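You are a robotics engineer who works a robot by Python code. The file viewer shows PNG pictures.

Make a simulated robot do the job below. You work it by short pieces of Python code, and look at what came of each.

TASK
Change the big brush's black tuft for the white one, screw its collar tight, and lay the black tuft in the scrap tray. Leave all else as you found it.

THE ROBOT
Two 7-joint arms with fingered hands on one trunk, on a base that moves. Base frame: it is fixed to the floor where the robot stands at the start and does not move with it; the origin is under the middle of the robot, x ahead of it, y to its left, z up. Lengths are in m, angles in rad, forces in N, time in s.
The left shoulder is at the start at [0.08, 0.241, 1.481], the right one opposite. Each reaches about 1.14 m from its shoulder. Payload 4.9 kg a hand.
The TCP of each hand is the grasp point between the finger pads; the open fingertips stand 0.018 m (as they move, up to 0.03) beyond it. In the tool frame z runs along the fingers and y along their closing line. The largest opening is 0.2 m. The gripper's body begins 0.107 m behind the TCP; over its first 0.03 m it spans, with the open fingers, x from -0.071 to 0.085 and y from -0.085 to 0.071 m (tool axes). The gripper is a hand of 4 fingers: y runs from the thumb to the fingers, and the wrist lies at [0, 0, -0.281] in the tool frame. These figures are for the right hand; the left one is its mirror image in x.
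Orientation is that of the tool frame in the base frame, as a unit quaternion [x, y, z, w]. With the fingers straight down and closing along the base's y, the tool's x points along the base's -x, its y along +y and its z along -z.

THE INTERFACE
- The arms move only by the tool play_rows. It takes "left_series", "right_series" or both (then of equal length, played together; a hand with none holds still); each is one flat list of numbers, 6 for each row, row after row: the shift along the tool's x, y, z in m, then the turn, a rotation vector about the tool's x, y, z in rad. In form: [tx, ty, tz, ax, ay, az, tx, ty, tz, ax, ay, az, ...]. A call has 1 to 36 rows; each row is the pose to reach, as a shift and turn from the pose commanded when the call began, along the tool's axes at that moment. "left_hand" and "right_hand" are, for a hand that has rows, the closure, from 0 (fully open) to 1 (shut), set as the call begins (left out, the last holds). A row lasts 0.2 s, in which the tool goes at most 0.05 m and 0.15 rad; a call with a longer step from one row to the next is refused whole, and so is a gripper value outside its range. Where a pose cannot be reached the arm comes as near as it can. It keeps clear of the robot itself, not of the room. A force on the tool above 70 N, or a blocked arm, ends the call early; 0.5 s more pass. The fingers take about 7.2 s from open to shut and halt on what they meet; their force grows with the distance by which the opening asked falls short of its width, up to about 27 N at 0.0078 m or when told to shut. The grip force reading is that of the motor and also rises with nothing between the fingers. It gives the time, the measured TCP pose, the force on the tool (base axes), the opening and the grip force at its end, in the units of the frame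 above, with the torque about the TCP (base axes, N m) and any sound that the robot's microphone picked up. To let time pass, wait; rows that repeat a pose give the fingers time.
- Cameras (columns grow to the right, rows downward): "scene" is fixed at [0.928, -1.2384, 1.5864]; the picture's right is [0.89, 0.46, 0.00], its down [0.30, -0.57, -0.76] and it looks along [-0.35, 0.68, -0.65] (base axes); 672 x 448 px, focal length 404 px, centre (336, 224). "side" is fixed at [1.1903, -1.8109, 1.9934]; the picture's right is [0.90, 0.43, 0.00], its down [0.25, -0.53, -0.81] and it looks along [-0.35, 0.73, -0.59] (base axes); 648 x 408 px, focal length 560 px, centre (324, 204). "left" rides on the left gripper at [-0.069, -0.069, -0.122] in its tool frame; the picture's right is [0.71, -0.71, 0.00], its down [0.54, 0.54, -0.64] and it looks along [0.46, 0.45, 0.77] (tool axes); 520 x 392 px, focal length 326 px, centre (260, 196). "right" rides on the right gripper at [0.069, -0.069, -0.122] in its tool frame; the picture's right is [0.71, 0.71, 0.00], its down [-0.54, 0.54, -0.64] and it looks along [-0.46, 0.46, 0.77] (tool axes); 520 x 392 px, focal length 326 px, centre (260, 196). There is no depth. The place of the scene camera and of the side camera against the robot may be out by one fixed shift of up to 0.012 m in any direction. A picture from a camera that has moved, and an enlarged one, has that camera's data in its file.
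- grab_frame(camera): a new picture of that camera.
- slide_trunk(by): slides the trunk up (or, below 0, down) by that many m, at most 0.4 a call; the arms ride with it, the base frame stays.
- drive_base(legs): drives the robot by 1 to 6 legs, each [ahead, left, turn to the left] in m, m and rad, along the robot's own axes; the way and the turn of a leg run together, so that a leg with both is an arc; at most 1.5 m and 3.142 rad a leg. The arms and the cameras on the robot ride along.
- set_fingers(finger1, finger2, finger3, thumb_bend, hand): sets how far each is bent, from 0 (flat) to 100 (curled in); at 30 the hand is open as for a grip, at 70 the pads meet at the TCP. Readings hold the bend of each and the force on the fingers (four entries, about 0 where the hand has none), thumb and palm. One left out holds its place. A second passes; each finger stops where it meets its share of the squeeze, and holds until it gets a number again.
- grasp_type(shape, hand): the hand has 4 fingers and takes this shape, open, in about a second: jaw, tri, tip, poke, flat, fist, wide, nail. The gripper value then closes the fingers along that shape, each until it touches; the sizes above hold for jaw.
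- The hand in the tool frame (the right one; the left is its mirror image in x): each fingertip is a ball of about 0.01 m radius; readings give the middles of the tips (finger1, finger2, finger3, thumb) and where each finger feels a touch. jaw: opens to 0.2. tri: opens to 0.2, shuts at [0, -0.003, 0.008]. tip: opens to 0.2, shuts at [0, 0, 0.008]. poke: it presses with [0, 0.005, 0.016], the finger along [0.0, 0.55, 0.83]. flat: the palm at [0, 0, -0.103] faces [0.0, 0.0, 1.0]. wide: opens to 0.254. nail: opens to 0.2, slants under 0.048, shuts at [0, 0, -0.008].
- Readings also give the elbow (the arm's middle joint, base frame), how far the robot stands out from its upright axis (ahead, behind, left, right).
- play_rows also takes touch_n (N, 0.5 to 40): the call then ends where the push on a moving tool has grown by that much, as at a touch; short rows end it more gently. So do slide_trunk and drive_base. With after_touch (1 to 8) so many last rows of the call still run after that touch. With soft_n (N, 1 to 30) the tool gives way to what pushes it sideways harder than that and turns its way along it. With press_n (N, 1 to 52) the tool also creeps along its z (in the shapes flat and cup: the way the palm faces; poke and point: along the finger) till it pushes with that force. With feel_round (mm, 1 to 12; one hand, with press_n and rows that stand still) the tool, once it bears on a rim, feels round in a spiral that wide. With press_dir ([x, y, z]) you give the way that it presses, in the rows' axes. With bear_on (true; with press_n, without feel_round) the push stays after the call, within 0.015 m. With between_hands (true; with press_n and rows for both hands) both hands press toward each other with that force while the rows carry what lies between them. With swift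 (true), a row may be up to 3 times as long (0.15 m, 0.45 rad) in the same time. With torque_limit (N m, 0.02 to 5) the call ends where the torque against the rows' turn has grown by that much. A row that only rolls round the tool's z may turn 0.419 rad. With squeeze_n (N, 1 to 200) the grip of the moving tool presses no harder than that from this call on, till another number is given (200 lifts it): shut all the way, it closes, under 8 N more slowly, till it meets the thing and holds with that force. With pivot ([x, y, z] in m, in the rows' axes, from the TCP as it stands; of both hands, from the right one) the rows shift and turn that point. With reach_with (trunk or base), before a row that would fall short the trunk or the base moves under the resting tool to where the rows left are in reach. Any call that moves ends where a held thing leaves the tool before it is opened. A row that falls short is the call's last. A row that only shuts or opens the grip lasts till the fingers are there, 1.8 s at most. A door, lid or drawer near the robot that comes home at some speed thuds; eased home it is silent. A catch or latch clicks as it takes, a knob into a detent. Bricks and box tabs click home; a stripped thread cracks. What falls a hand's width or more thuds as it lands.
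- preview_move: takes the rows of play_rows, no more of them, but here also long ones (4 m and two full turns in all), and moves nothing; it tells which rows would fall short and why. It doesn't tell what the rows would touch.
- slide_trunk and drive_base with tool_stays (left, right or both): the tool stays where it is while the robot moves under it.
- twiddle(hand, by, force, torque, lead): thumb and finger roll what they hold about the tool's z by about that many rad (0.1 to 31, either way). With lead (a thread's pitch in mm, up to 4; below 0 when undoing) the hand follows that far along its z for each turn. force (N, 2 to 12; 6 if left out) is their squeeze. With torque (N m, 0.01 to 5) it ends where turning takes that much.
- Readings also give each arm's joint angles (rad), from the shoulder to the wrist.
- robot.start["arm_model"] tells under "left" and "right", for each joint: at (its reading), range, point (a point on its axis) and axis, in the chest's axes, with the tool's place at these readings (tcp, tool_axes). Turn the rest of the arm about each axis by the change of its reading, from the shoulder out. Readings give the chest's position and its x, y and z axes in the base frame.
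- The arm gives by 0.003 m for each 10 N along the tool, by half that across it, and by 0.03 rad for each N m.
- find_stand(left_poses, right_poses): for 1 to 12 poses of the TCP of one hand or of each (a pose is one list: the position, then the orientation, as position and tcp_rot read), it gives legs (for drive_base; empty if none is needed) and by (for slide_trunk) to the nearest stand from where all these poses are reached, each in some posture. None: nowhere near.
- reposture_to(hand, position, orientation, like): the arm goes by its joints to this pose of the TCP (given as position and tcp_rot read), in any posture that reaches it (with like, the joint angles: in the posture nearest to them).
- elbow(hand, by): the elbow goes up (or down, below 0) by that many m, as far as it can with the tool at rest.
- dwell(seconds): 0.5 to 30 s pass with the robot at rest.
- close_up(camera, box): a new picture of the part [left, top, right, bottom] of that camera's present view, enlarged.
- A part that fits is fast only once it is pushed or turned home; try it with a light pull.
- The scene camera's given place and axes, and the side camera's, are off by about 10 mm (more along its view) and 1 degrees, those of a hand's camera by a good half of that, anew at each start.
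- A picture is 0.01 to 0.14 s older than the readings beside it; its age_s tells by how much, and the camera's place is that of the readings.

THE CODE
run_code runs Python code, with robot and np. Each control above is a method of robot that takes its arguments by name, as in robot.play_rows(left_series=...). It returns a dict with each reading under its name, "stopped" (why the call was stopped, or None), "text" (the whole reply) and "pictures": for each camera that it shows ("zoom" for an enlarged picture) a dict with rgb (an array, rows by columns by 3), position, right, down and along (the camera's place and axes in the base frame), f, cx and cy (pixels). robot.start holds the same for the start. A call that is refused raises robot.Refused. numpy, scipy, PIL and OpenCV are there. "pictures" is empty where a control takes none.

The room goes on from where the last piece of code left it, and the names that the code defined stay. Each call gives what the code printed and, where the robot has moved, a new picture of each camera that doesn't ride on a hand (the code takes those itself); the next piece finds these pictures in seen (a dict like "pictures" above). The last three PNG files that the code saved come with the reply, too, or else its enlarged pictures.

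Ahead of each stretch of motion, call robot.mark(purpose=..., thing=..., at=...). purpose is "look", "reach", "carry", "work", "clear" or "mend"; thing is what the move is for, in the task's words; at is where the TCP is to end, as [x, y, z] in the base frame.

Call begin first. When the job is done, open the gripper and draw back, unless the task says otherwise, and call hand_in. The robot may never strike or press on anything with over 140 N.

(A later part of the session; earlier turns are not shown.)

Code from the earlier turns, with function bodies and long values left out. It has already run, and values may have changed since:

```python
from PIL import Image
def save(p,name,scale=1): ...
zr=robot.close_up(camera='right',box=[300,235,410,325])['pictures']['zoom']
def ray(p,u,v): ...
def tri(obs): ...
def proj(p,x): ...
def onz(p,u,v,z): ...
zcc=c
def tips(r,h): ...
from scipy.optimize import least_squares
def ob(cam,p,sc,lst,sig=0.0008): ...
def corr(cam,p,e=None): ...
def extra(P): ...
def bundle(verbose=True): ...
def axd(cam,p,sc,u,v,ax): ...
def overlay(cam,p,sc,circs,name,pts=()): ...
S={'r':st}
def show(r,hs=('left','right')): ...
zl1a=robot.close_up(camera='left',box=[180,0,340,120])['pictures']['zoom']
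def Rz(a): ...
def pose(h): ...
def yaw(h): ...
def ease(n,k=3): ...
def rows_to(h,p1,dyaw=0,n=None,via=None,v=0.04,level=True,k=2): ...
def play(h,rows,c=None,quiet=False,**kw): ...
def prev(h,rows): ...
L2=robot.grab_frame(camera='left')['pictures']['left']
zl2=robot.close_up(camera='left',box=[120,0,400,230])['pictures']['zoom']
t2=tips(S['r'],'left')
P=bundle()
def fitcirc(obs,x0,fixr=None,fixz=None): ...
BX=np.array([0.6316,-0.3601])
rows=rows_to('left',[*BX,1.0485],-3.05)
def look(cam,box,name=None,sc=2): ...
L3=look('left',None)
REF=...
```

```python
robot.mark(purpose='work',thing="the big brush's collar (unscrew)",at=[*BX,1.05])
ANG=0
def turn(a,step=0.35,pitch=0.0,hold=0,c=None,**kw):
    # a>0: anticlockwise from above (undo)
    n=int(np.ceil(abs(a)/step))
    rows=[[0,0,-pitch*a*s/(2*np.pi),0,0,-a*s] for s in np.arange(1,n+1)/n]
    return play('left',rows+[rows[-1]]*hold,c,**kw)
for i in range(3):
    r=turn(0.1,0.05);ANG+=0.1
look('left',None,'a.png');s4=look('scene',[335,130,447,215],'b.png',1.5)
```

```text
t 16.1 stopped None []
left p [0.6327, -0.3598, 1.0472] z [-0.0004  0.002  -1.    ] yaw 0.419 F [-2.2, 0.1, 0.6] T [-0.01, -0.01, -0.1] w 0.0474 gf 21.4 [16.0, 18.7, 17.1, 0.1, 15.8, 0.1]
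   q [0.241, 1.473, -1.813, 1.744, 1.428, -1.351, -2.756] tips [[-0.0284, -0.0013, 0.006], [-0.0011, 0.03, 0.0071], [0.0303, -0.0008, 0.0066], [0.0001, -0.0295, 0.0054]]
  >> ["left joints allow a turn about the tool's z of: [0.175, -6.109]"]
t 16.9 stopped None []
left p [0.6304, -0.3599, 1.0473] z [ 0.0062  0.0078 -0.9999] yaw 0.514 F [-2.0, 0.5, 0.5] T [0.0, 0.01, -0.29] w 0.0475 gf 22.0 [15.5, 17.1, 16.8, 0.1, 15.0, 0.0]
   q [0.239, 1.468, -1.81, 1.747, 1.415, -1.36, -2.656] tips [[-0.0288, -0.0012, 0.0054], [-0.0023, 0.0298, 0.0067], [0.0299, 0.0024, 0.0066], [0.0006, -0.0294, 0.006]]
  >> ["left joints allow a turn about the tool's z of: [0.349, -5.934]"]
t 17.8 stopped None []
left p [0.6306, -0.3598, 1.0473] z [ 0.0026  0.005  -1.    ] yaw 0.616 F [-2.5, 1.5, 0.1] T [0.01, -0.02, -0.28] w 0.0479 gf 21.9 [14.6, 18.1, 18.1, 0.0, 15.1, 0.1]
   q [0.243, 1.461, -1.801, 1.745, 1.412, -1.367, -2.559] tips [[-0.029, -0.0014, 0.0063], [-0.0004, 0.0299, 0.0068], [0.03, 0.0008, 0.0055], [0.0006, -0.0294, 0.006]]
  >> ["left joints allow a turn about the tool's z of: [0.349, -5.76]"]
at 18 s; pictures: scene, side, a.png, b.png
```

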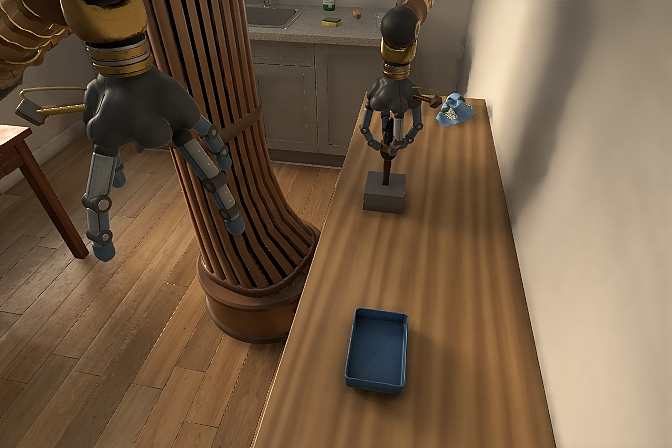

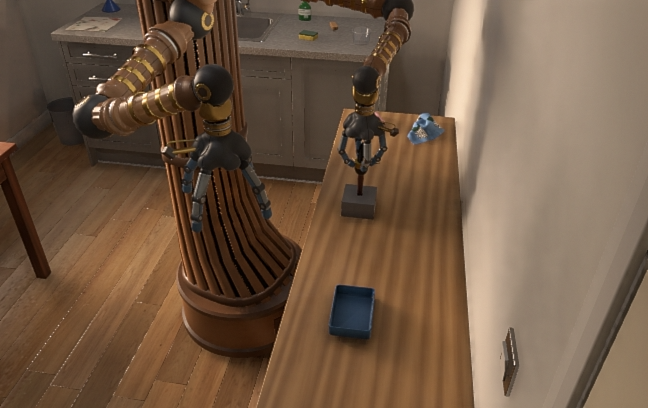

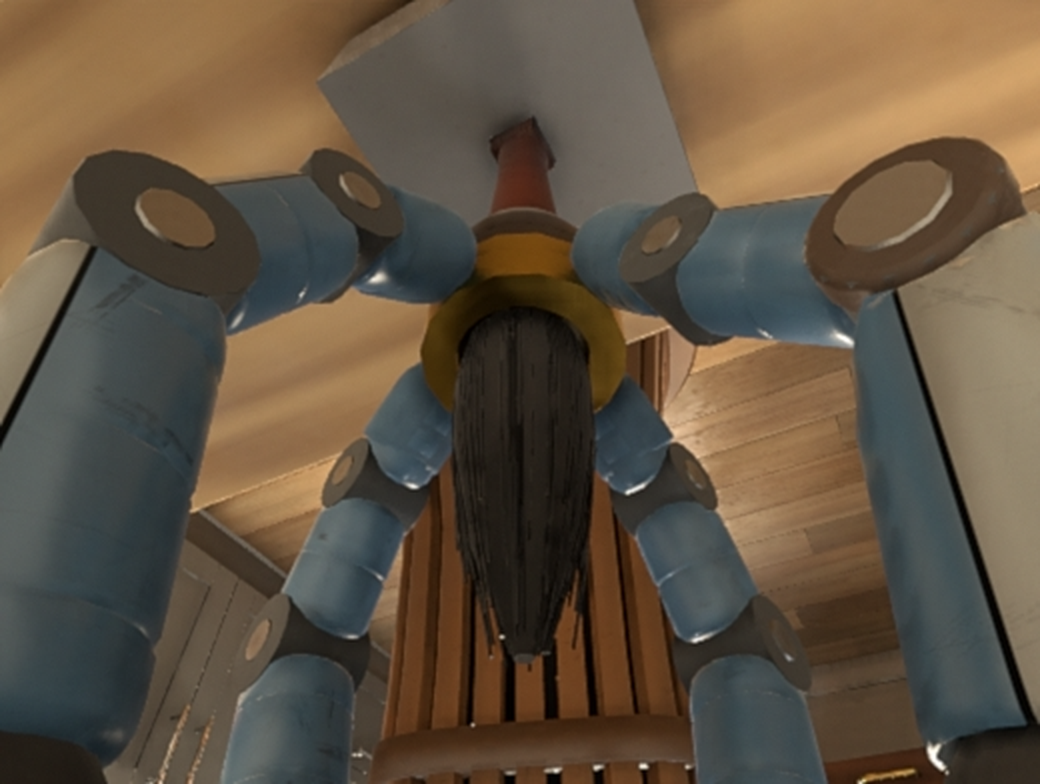

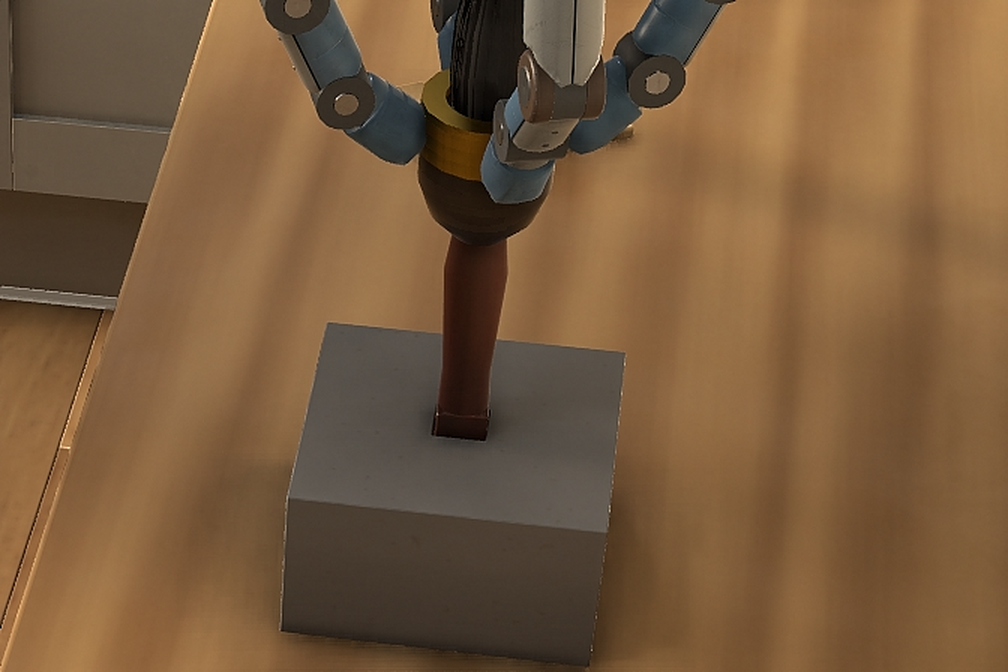

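```python
r=turn(0.4,0.2,0.003);ANG+=0.4
if abs(r['left_ft_torque'][2])<0.25:
    r=turn(2.44,0.4,0.003,hold=0);ANG+=2.44
look('left',None,'a.png');s4=look('scene',[335,130,447,215],'b.png',1.5);s5=look('scene',[360,132,416,170],'c.png',1.5)
```

```text
t 18.8 stopped None []
left p [0.631, -0.3591, 1.0481] z [ 0.0008  0.0027 -1.    ] yaw 1.019 F [0.0, -0.5, 0.0] T [0.06, 0.02, 0.0] w 0.0474 gf 22.2 [13.0, 18.8, 20.6, 0.0, 18.5, 0.1]
   q [0.248, 1.44, -1.784, 1.744, 1.398, -1.386, -2.161] tips [[-0.0268, 0.0018, 0.0068], [0.0032, 0.0296, 0.0069], [0.0323, -0.0016, 0.0067], [0.0002, -0.0297, 0.0065]]
  >> ["left joints allow a turn about the tool's z of: [0.698, -5.411]"]
t 21.0 stopped None []
left p [0.632, -0.3608, 1.0483] z [-0.0003  0.002  -1.    ] yaw -2.818 F [-2.7, -0.8, -2.6] T [0.04, 0.17, -0.05] w 0.0474 gf 22.3 [15.5, 17.6, 17.5, 0.0, 18.0, 0.0]
   q [0.272, 1.286, -1.642, 1.744, 1.276, -1.55, 0.244] tips [[-0.0281, -0.0002, 0.0058], [0.0004, 0.0308, 0.0072], [0.031, -0.0002, 0.0071], [0.0002, -0.0297, 0.0065]]
  >> ["left joints allow a turn about the tool's z of: [3.142, -2.967]"]
at 21 s; pictures: scene, side, a.png, b.png, c.png
```

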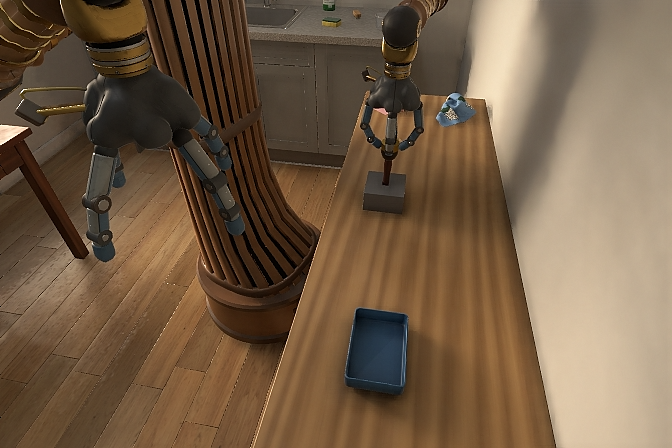

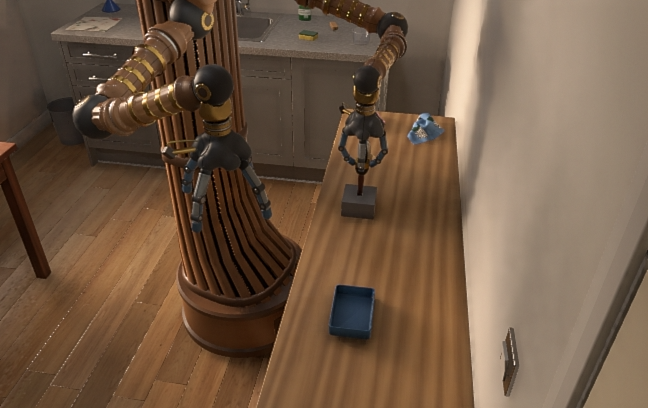

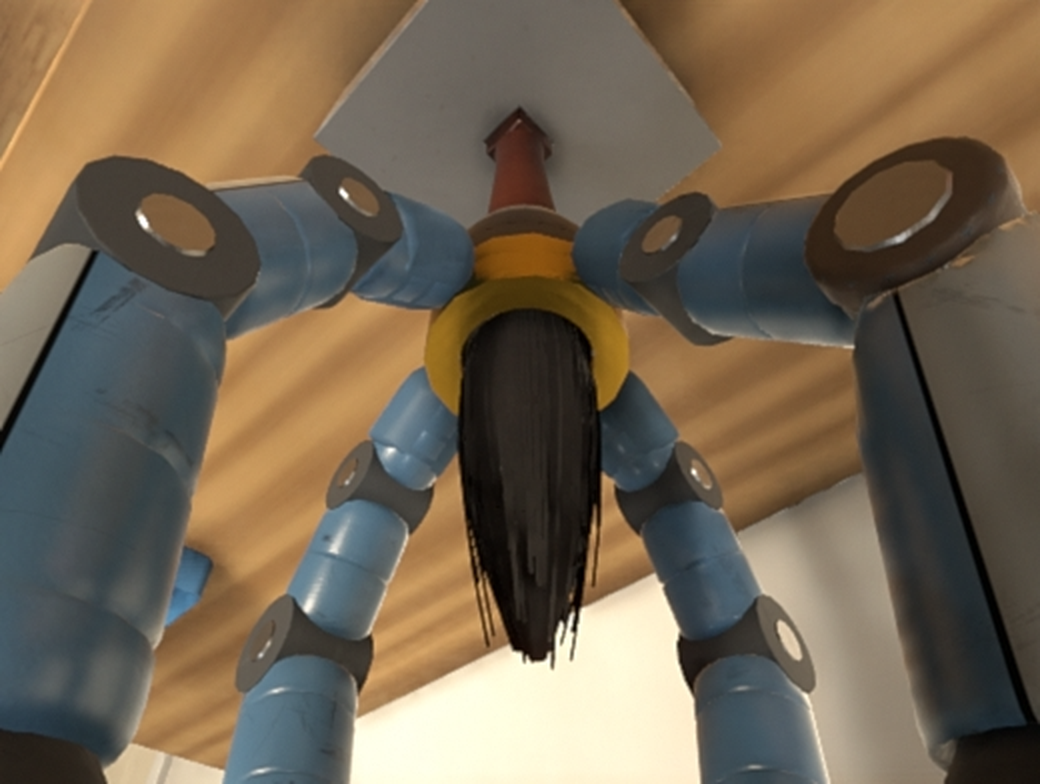

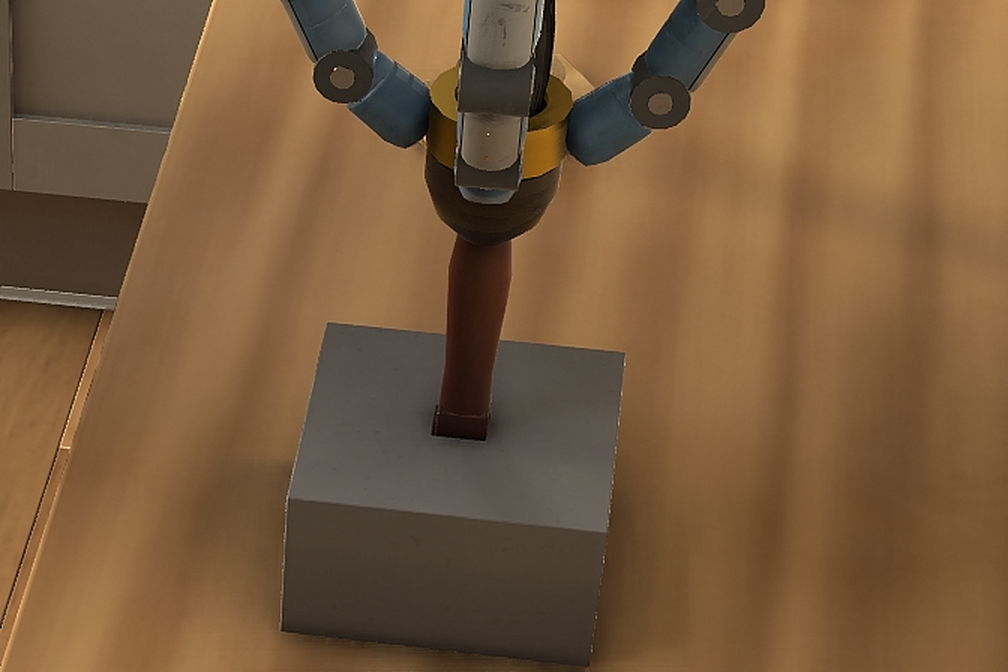

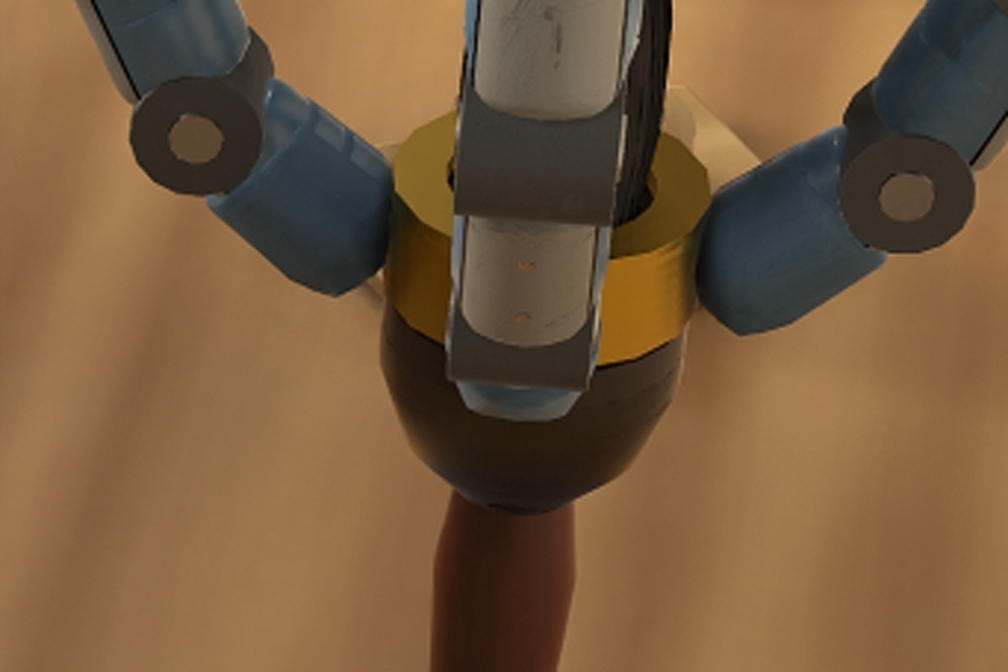

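```python
def turn(a,step=0.4,pitch=0.0,hold=0,c=None,d=(0,0,0),**kw):
    n=int(np.ceil(abs(a)/step));dt=pose('left')[1].inv().apply(d)
    rows=[[dt[0]*s,dt[1]*s,dt[2]*s-pitch*a*s/(2*np.pi),0,0,-a*s] for s in np.arange(1,n+1)/n]
    return play('left',rows+[rows[-1]]*hold,c,**kw)
r=turn(2.7,0.4,0.0025,hold=2,d=(-0.0008,-0.0002,0));ANG+=2.7
look('left',None,'a.png');s4=look('side',[330,140,400,200],'b.png',1.5);s5=look('scene',[360,132,416,170],'c.png',1.5)
```

```text
t 23.1 stopped None []
left p [0.6312, -0.3605, 1.0506] z [ 0.0002  0.004  -1.    ] yaw -0.122 F [-0.2, 1.4, -2.1] T [0.01, -0.01, -0.04] w 0.0482 gf 22.0 [13.9, 18.5, 20.1, 0.1, 18.7, 0.1]
   q [0.246, 0.991, -1.356, 1.744, 1.011, -1.843, 2.812] tips [[-0.0287, 0.0005, 0.0056], [0.0004, 0.0308, 0.0072], [0.0303, 0.0003, 0.0062], [0.0004, -0.0293, 0.0055]]
  >> ["left joints allow a turn about the tool's z of: [5.934, -0.349]"]
at 23 s; pictures: scene, side, a.png, b.png, c.png
```

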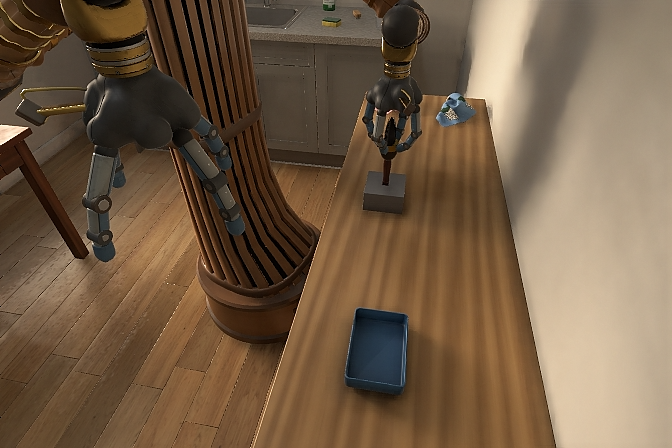

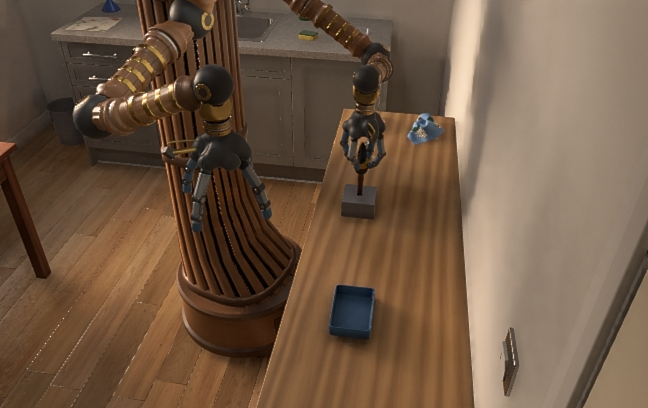

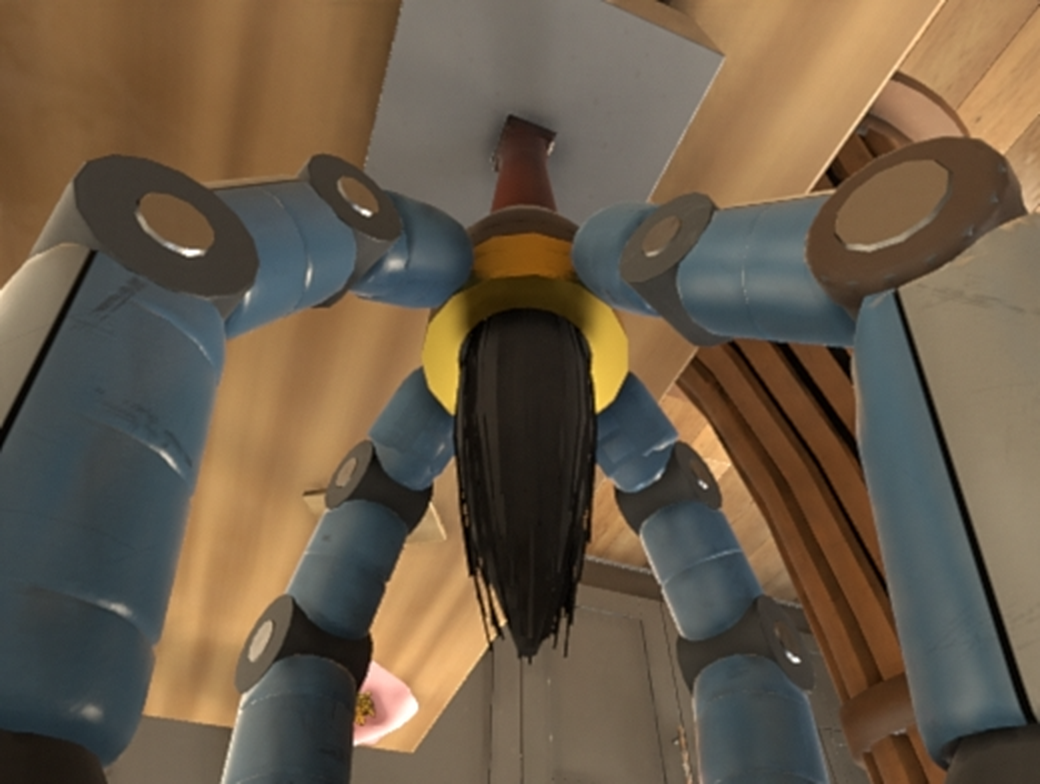

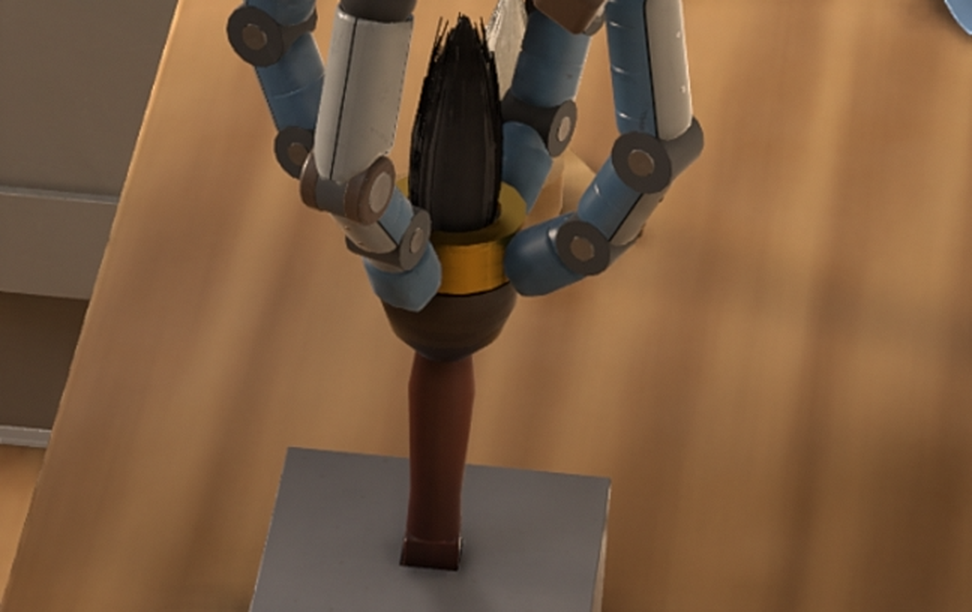

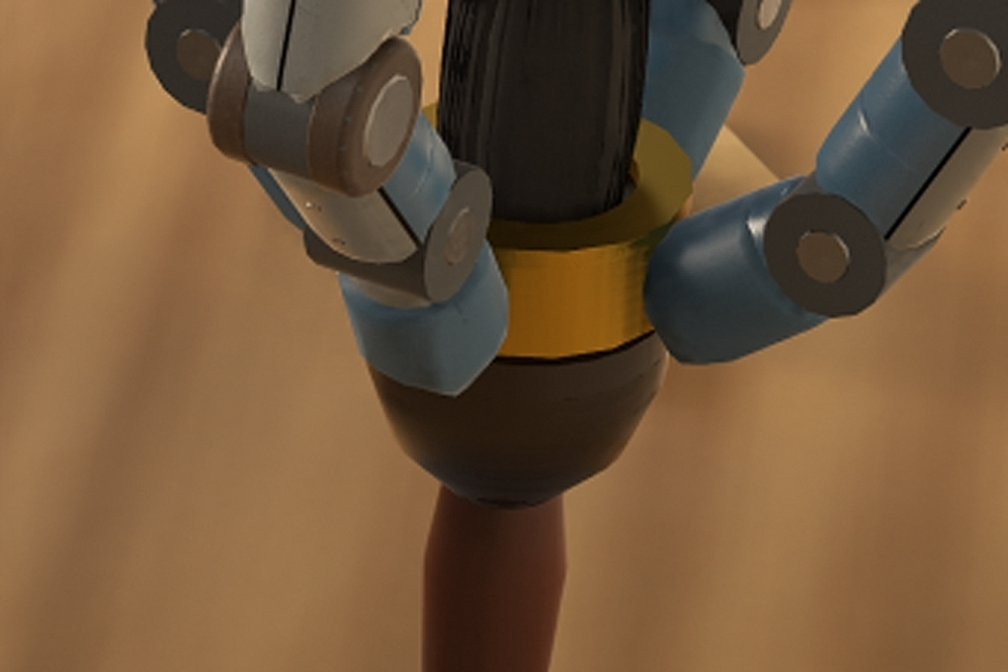

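```python
def side_by(ps,name,crop,sc=2):
    ims=[Image.fromarray(p['rgb'].astype(np.uint8)).crop(crop) for p in ps]
    w,h=ims[0].size;o=Image.new('RGB',(w*len(ims),h))
    for i,im in enumerate(ims): o.paste(im,(i*w,0))
    o=Image.fromarray((255*(np.asarray(o)/255.)**0.65).astype(np.uint8))
    o.resize((int(o.width*sc),int(o.height*sc)),Image.LANCZOS).save(name)
side_by([REF['scene'],s5],'a.png',(230,60,480,400),2.4)
q=corr('scene',s5);print((proj(q,[*BX,1.04])-proj(q,[*BX,1.041]))*2.4)
print(S['r']['text'])
```

```text
[-0.9303  9.5201]
clock: 23.1
left_position: [0.6312, -0.3605, 1.0506]
left_tcp_rot: [0.061, 0.998, 0.002, 0.0]
left_wrist_force: [-0.2, 1.4, -2.1]
left_mean force: [0.69, 0.23, -0.89]
left_ft_torque: [0.01, -0.01, -0.04]
left_grip_width: 0.0482
left_finger_force: 22.0
left_shape: jaw
left_bend: [63.0, 62.0, 62.0, 61.0]
left_finger forces: [13.9, 18.5, 20.1, 0.1, 18.7, 0.1]
left_fingertips: [[-0.0287, 0.0005, 0.0056], [0.0004, 0.0308, 0.0072], [0.0303, 0.0003, 0.0062], [0.0004, -0.0293, 0.0055]]
left_touch: [[-0.0228, -0.0017, 0.0063], [-0.0008, 0.0231, 0.0071], [0.0238, 0.0011, 0.0069], [0.001, -0.0227, 0.0057]]
left_joint angles: [0.246, 0.991, -1.356, 1.744, 1.011, -1.843, 2.812]
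left_elbow: [0.5116, 0.0279, 1.2433]
right_position: [0.5314, -0.9583, 1.2453]
right_tcp_rot: [0.002, 1.0, 0.001, -0.001]
right_wrist_force: [-0.2, 0.5, 0.0]
right_mean force: [0.44, 0.13, -0.29]
right_ft_torque: [-0.03, 0.0, -0.02]
right_grip_width: 0.2
right_finger_force: 0.1
right_shape: jaw
right_bend: [30.0, 30.0, 30.0, 30.0]
right_finger forces: [0.0, 0.1, 0.0, 0.0, 0.0, 0.0]
right_fingertips: [[0.1094, -0.0003, 0.009], [0.0, 0.1092, 0.0082], [-0.1094, -0.0004, 0.0071], [-0.0001, -0.11, 0.0086]]
right_joint angles: [1.609, 1.258, -1.168, 1.791, 1.325, -2.016, -1.51]
right_elbow: [0.1494, -0.9352, 1.359]
left joints allow a turn about the tool's z of: [5.934, -0.349]
trunk travel left (down, up): [-0.499, 0.341]
robot x, y, heading: [0.0464, -0.2601, -0.005]
stands out: [0.667, 0.3, 0.362, 0.814]
chest position: [0.0554, -0.2663, 1.4818]
chest axes: [[1.0, -0.0054, -0.0038], [0.0054, 1.0, 0.0027], [0.0038, -0.0028, 1.0]]
at 23 s; pictures: a.png
```

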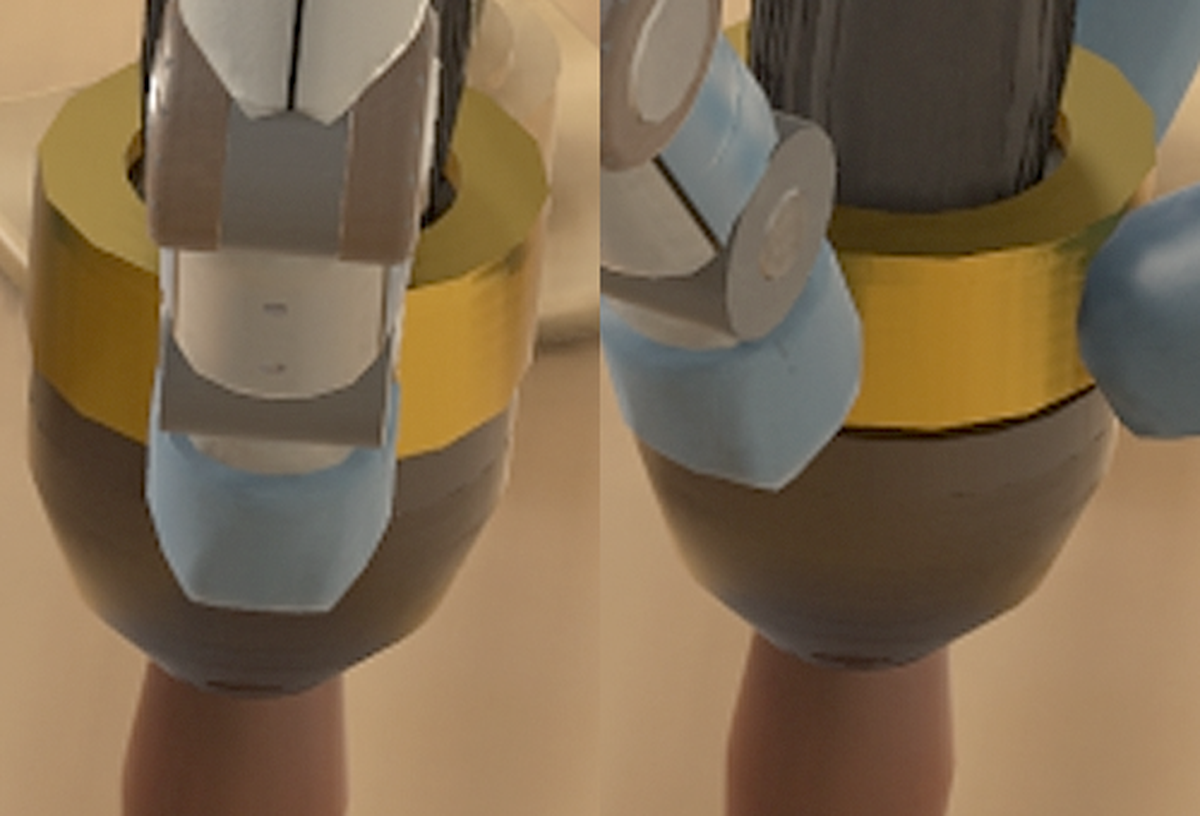

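```python
Z=[[0,0,0,0,0,0]]
play('left',[[0,0,0.002,0,0,0]],quiet=True)
r=play('left',Z,0.72)
s6=look('scene',[360,132,416,170])
r=turn(-5.7,0.41)
s7=look('scene',[360,132,416,170])
side_by([REF['scene'],s6,s7],'a.png',(230,60,480,400),2)
look('left',None,'b.png')
```

```text
>> ["left joints allow a turn about the tool's z of: [5.934, -0.349]"]
t 25.7 stopped None []
left p [0.6306, -0.3605, 1.0476] z [ 0.0004  0.006  -1.    ] yaw -0.122 F [-0.6, -0.4, -0.1] T [-0.01, 0.01, -0.02] w 0.0566 gf 0.1 [0.0, 0.0, 0.0, 0.0, 0.0, 0.0]
   q [0.246, 0.988, -1.36, 1.744, 1.007, -1.841, 2.81] tips [[-0.0376, 0.0007, 0.0076], [-0.0001, 0.0365, 0.0081], [0.0382, 0.0005, 0.0071], [-0.0002, -0.0374, 0.0076]]
  >> ["left joints allow a turn about the tool's z of: [5.934, -0.349]"]
t 29.2 stopped None []
left p [0.6319, -0.3613, 1.0462] z [ 0.006   0.0096 -0.9999] yaw 0.460 F [0.3, -0.3, -0.2] T [0.01, -0.02, 0.0] w 0.057 gf 0.1 [0.0, 0.1, 0.1, 0.1, 0.0, 0.1]
   q [0.236, 1.475, -1.819, 1.745, 1.421, -1.349, -2.707] tips [[-0.0376, 0.0007, 0.0076], [-0.0001, 0.0365, 0.0081], [0.0382, 0.0005, 0.0071], [-0.0002, -0.0374, 0.0076]]
  >> ["left joints allow a turn about the tool's z of: [0.175, -5.934]"]
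at 29 s; pictures: scene, side, a.png, b.png
```

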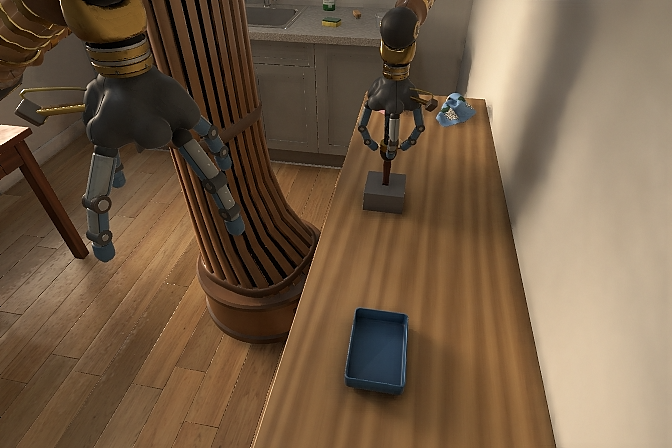

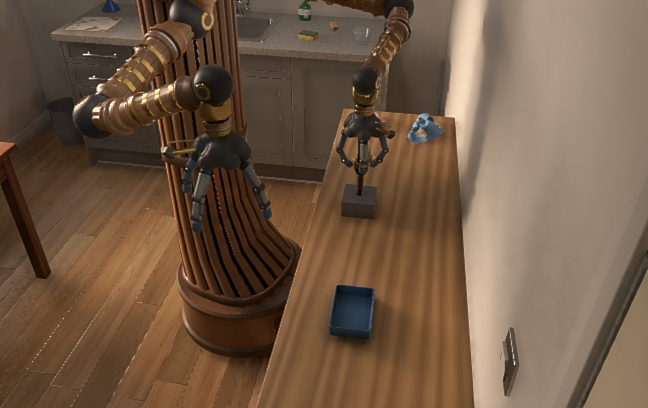

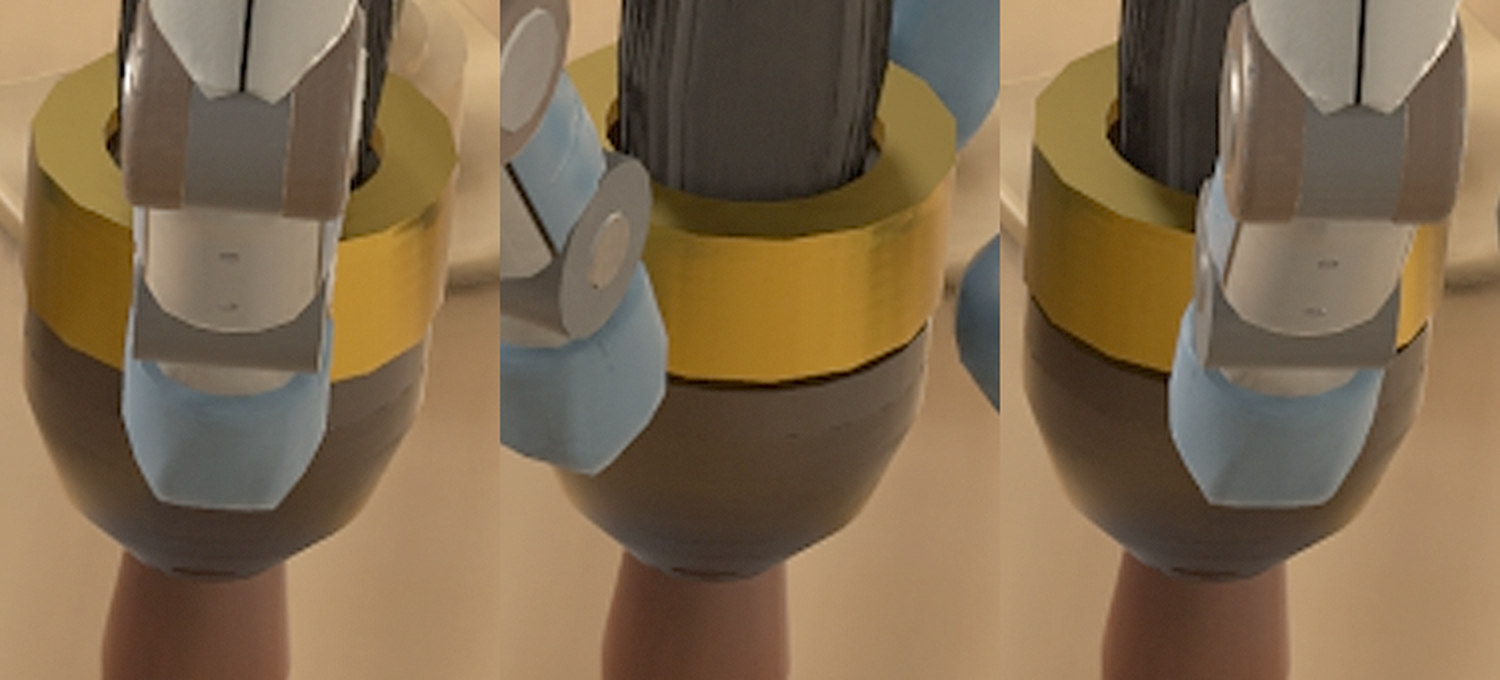

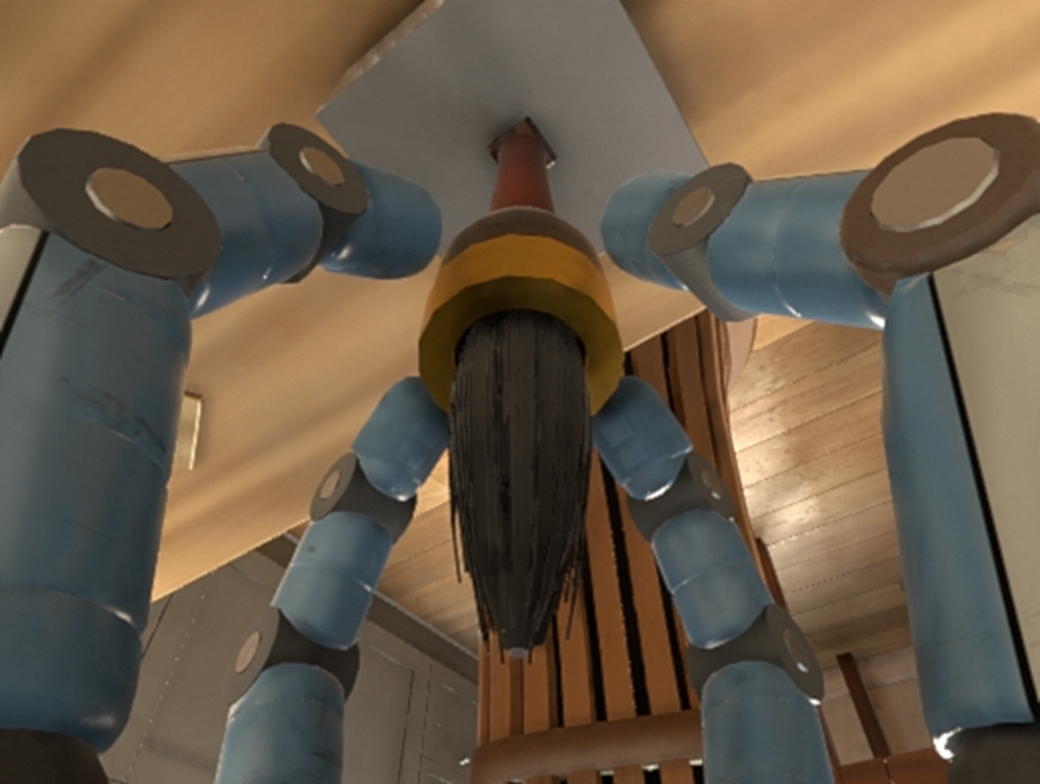

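```python
r=play('left',Z,0.83,squeeze_n=15)
r=turn(5.7,0.41,0.0015,hold=2,d=(0,0,0.0012));ANG+=5.7;print(r['left_mean force'])
s8=look('scene',[360,132,416,170])
side_by([REF['scene'],s6,s8],'a.png',(230,60,480,400),2)
look('left',None,'b.png')
```

```text
t 30.3 stopped None []
left p [0.6316, -0.3596, 1.0466] z [ 0.0069  0.0057 -1.    ] yaw 0.468 F [-0.2, -0.7, -0.3] T [0.0, -0.03, -0.03] w 0.0471 gf 15.5 [11.4, 11.9, 11.7, 0.0, 11.6, 0.1]
   q [0.237, 1.475, -1.819, 1.745, 1.421, -1.349, -2.702] tips [[-0.0293, -0.0003, 0.0058], [-0.0006, 0.0301, 0.0056], [0.0299, 0.0008, 0.0065], [0.0001, -0.03, 0.0063]]
  >> ["left joints allow a turn about the tool's z of: [0.175, -5.934]"]
t 34.2 stopped None []
left p [0.6316, -0.3606, 1.0496] z [-0.0019  0.0021 -1.    ] yaw -0.120 F [-1.4, -0.2, -0.8] T [0.02, 0.06, 0.01] w 0.0467 gf 15.1 [11.2, 12.1, 12.5, 0.1, 11.5, 0.1]
   q [0.251, 1.002, -1.372, 1.745, 1.021, -1.829, 2.817] tips [[-0.0295, -0.0002, 0.0055], [-0.0001, 0.0301, 0.0061], [0.0299, 0.0008, 0.0065], [0.0001, -0.03, 0.0063]]
  >> ["left joints allow a turn about the tool's z of: [5.934, -0.349]"]
[-0.86, -0.26, -0.72]
at 34 s; pictures: scene, side, a.png, b.png
```

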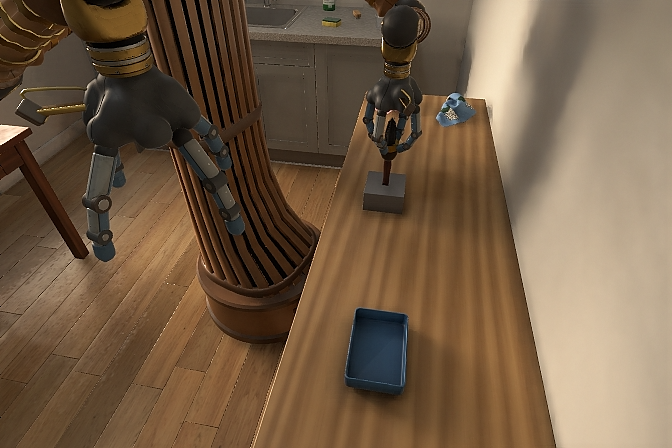

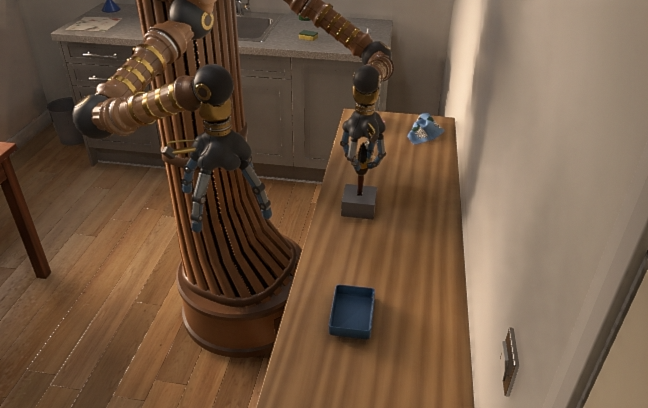

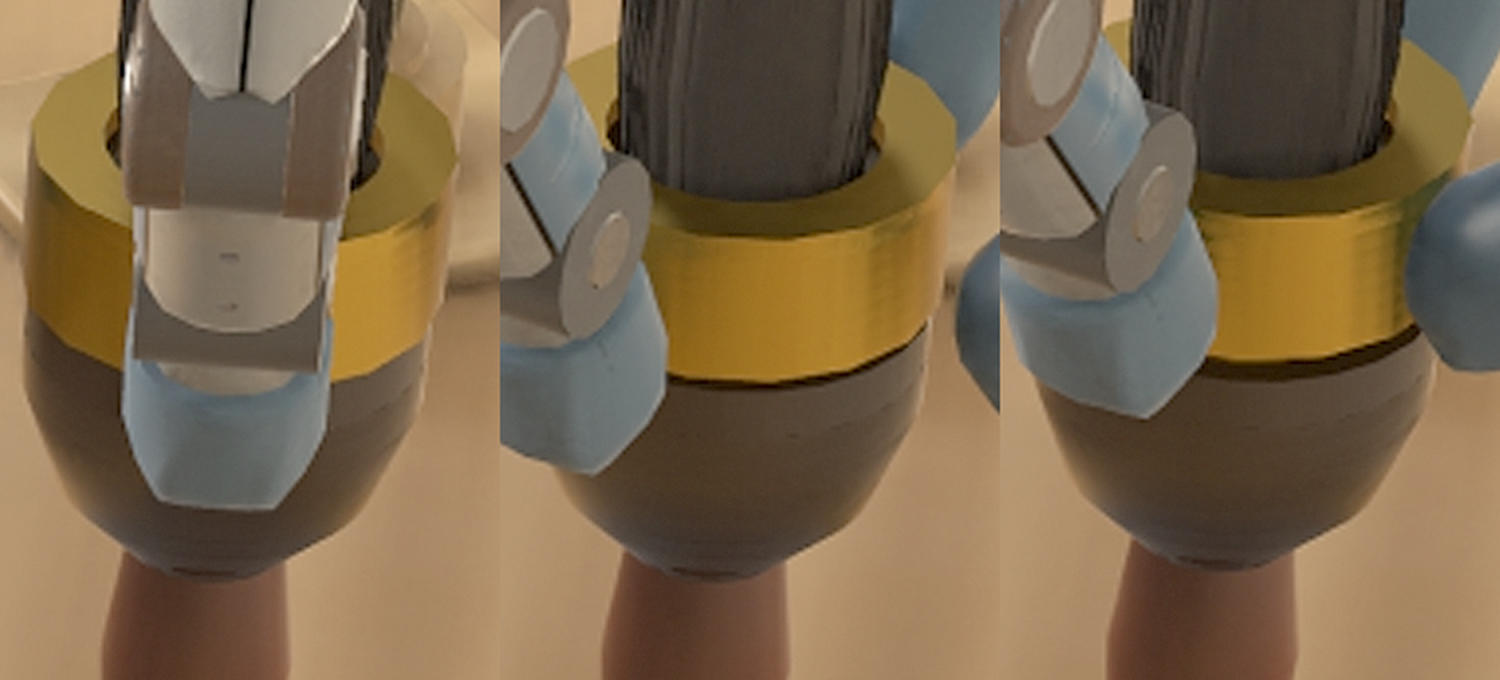

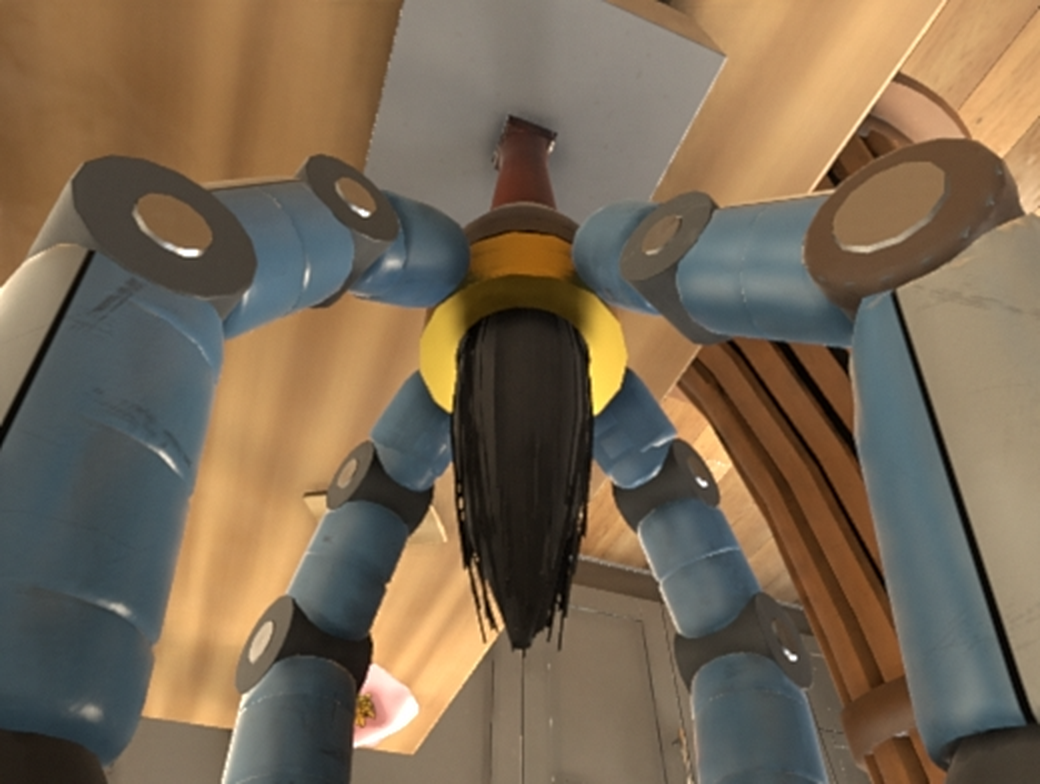

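```python
def rewind(a,d=(0,0,0),sq=15):
    play('left',Z,0.72,quiet=True)
    turn(a,0.41,d=d,quiet=True)
    return play('left',Z,0.83,squeeze_n=sq)
r=rewind(-5.7,d=(-0.0003,0,0))
s9a=look('scene',[360,132,416,170])
r=turn(5.7,0.41,0.0015,hold=2,d=(0,0,0.0012));ANG+=5.7;print(r['left_mean force'])
s9=look('scene',[360,132,416,170])
side_by([s6,s9a,s9],'a.png',(230,40,480,400),2)
look('left',None,'b.png')
```

```text
>> ["left joints allow a turn about the tool's z of: [5.934, -0.349]"]
  >> ["left joints allow a turn about the tool's z of: [0.175, -5.934]"]
t 40.0 stopped None []
left p [0.6314, -0.359, 1.0494] z [ 0.0045  0.0072 -1.    ] yaw 0.460 F [-0.3, -0.4, 0.8] T [-0.01, 0.02, 0.01] w 0.0449 gf 14.6 [12.1, 11.8, 11.6, 0.0, 11.1, 0.0]
   q [0.237, 1.48, -1.817, 1.747, 1.426, -1.351, -2.707] tips [[-0.0295, -0.0002, 0.0074], [-0.0008, 0.0297, 0.0064], [0.0299, 0.0004, 0.0073], [0.0, -0.0299, 0.0076]]
  >> ["left joints allow a turn about the tool's z of: [0.175, -5.934]"]
t 43.7 stopped None []
left p [0.6312, -0.3615, 1.0526] z [ 0.0045  0.0078 -1.    ] yaw -0.116 F [0.0, 0.7, -0.7] T [0.03, -0.02, -0.02] w 0.0442 gf 15.0 [12.5, 12.9, 12.4, 0.0, 11.3, 0.0]
   q [0.251, 1.026, -1.389, 1.749, 1.04, -1.819, 2.838] tips [[-0.0289, -0.0001, 0.0065], [-0.0008, 0.0297, 0.0064], [0.0299, 0.0004, 0.0073], [0.0, -0.0299, 0.0076]]
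  >> ["left joints allow a turn about the tool's z of: [5.934, -0.349]"]
[-0.16, 1.01, -0.74]
at 44 s; pictures: scene, side, a.png, b.png
```

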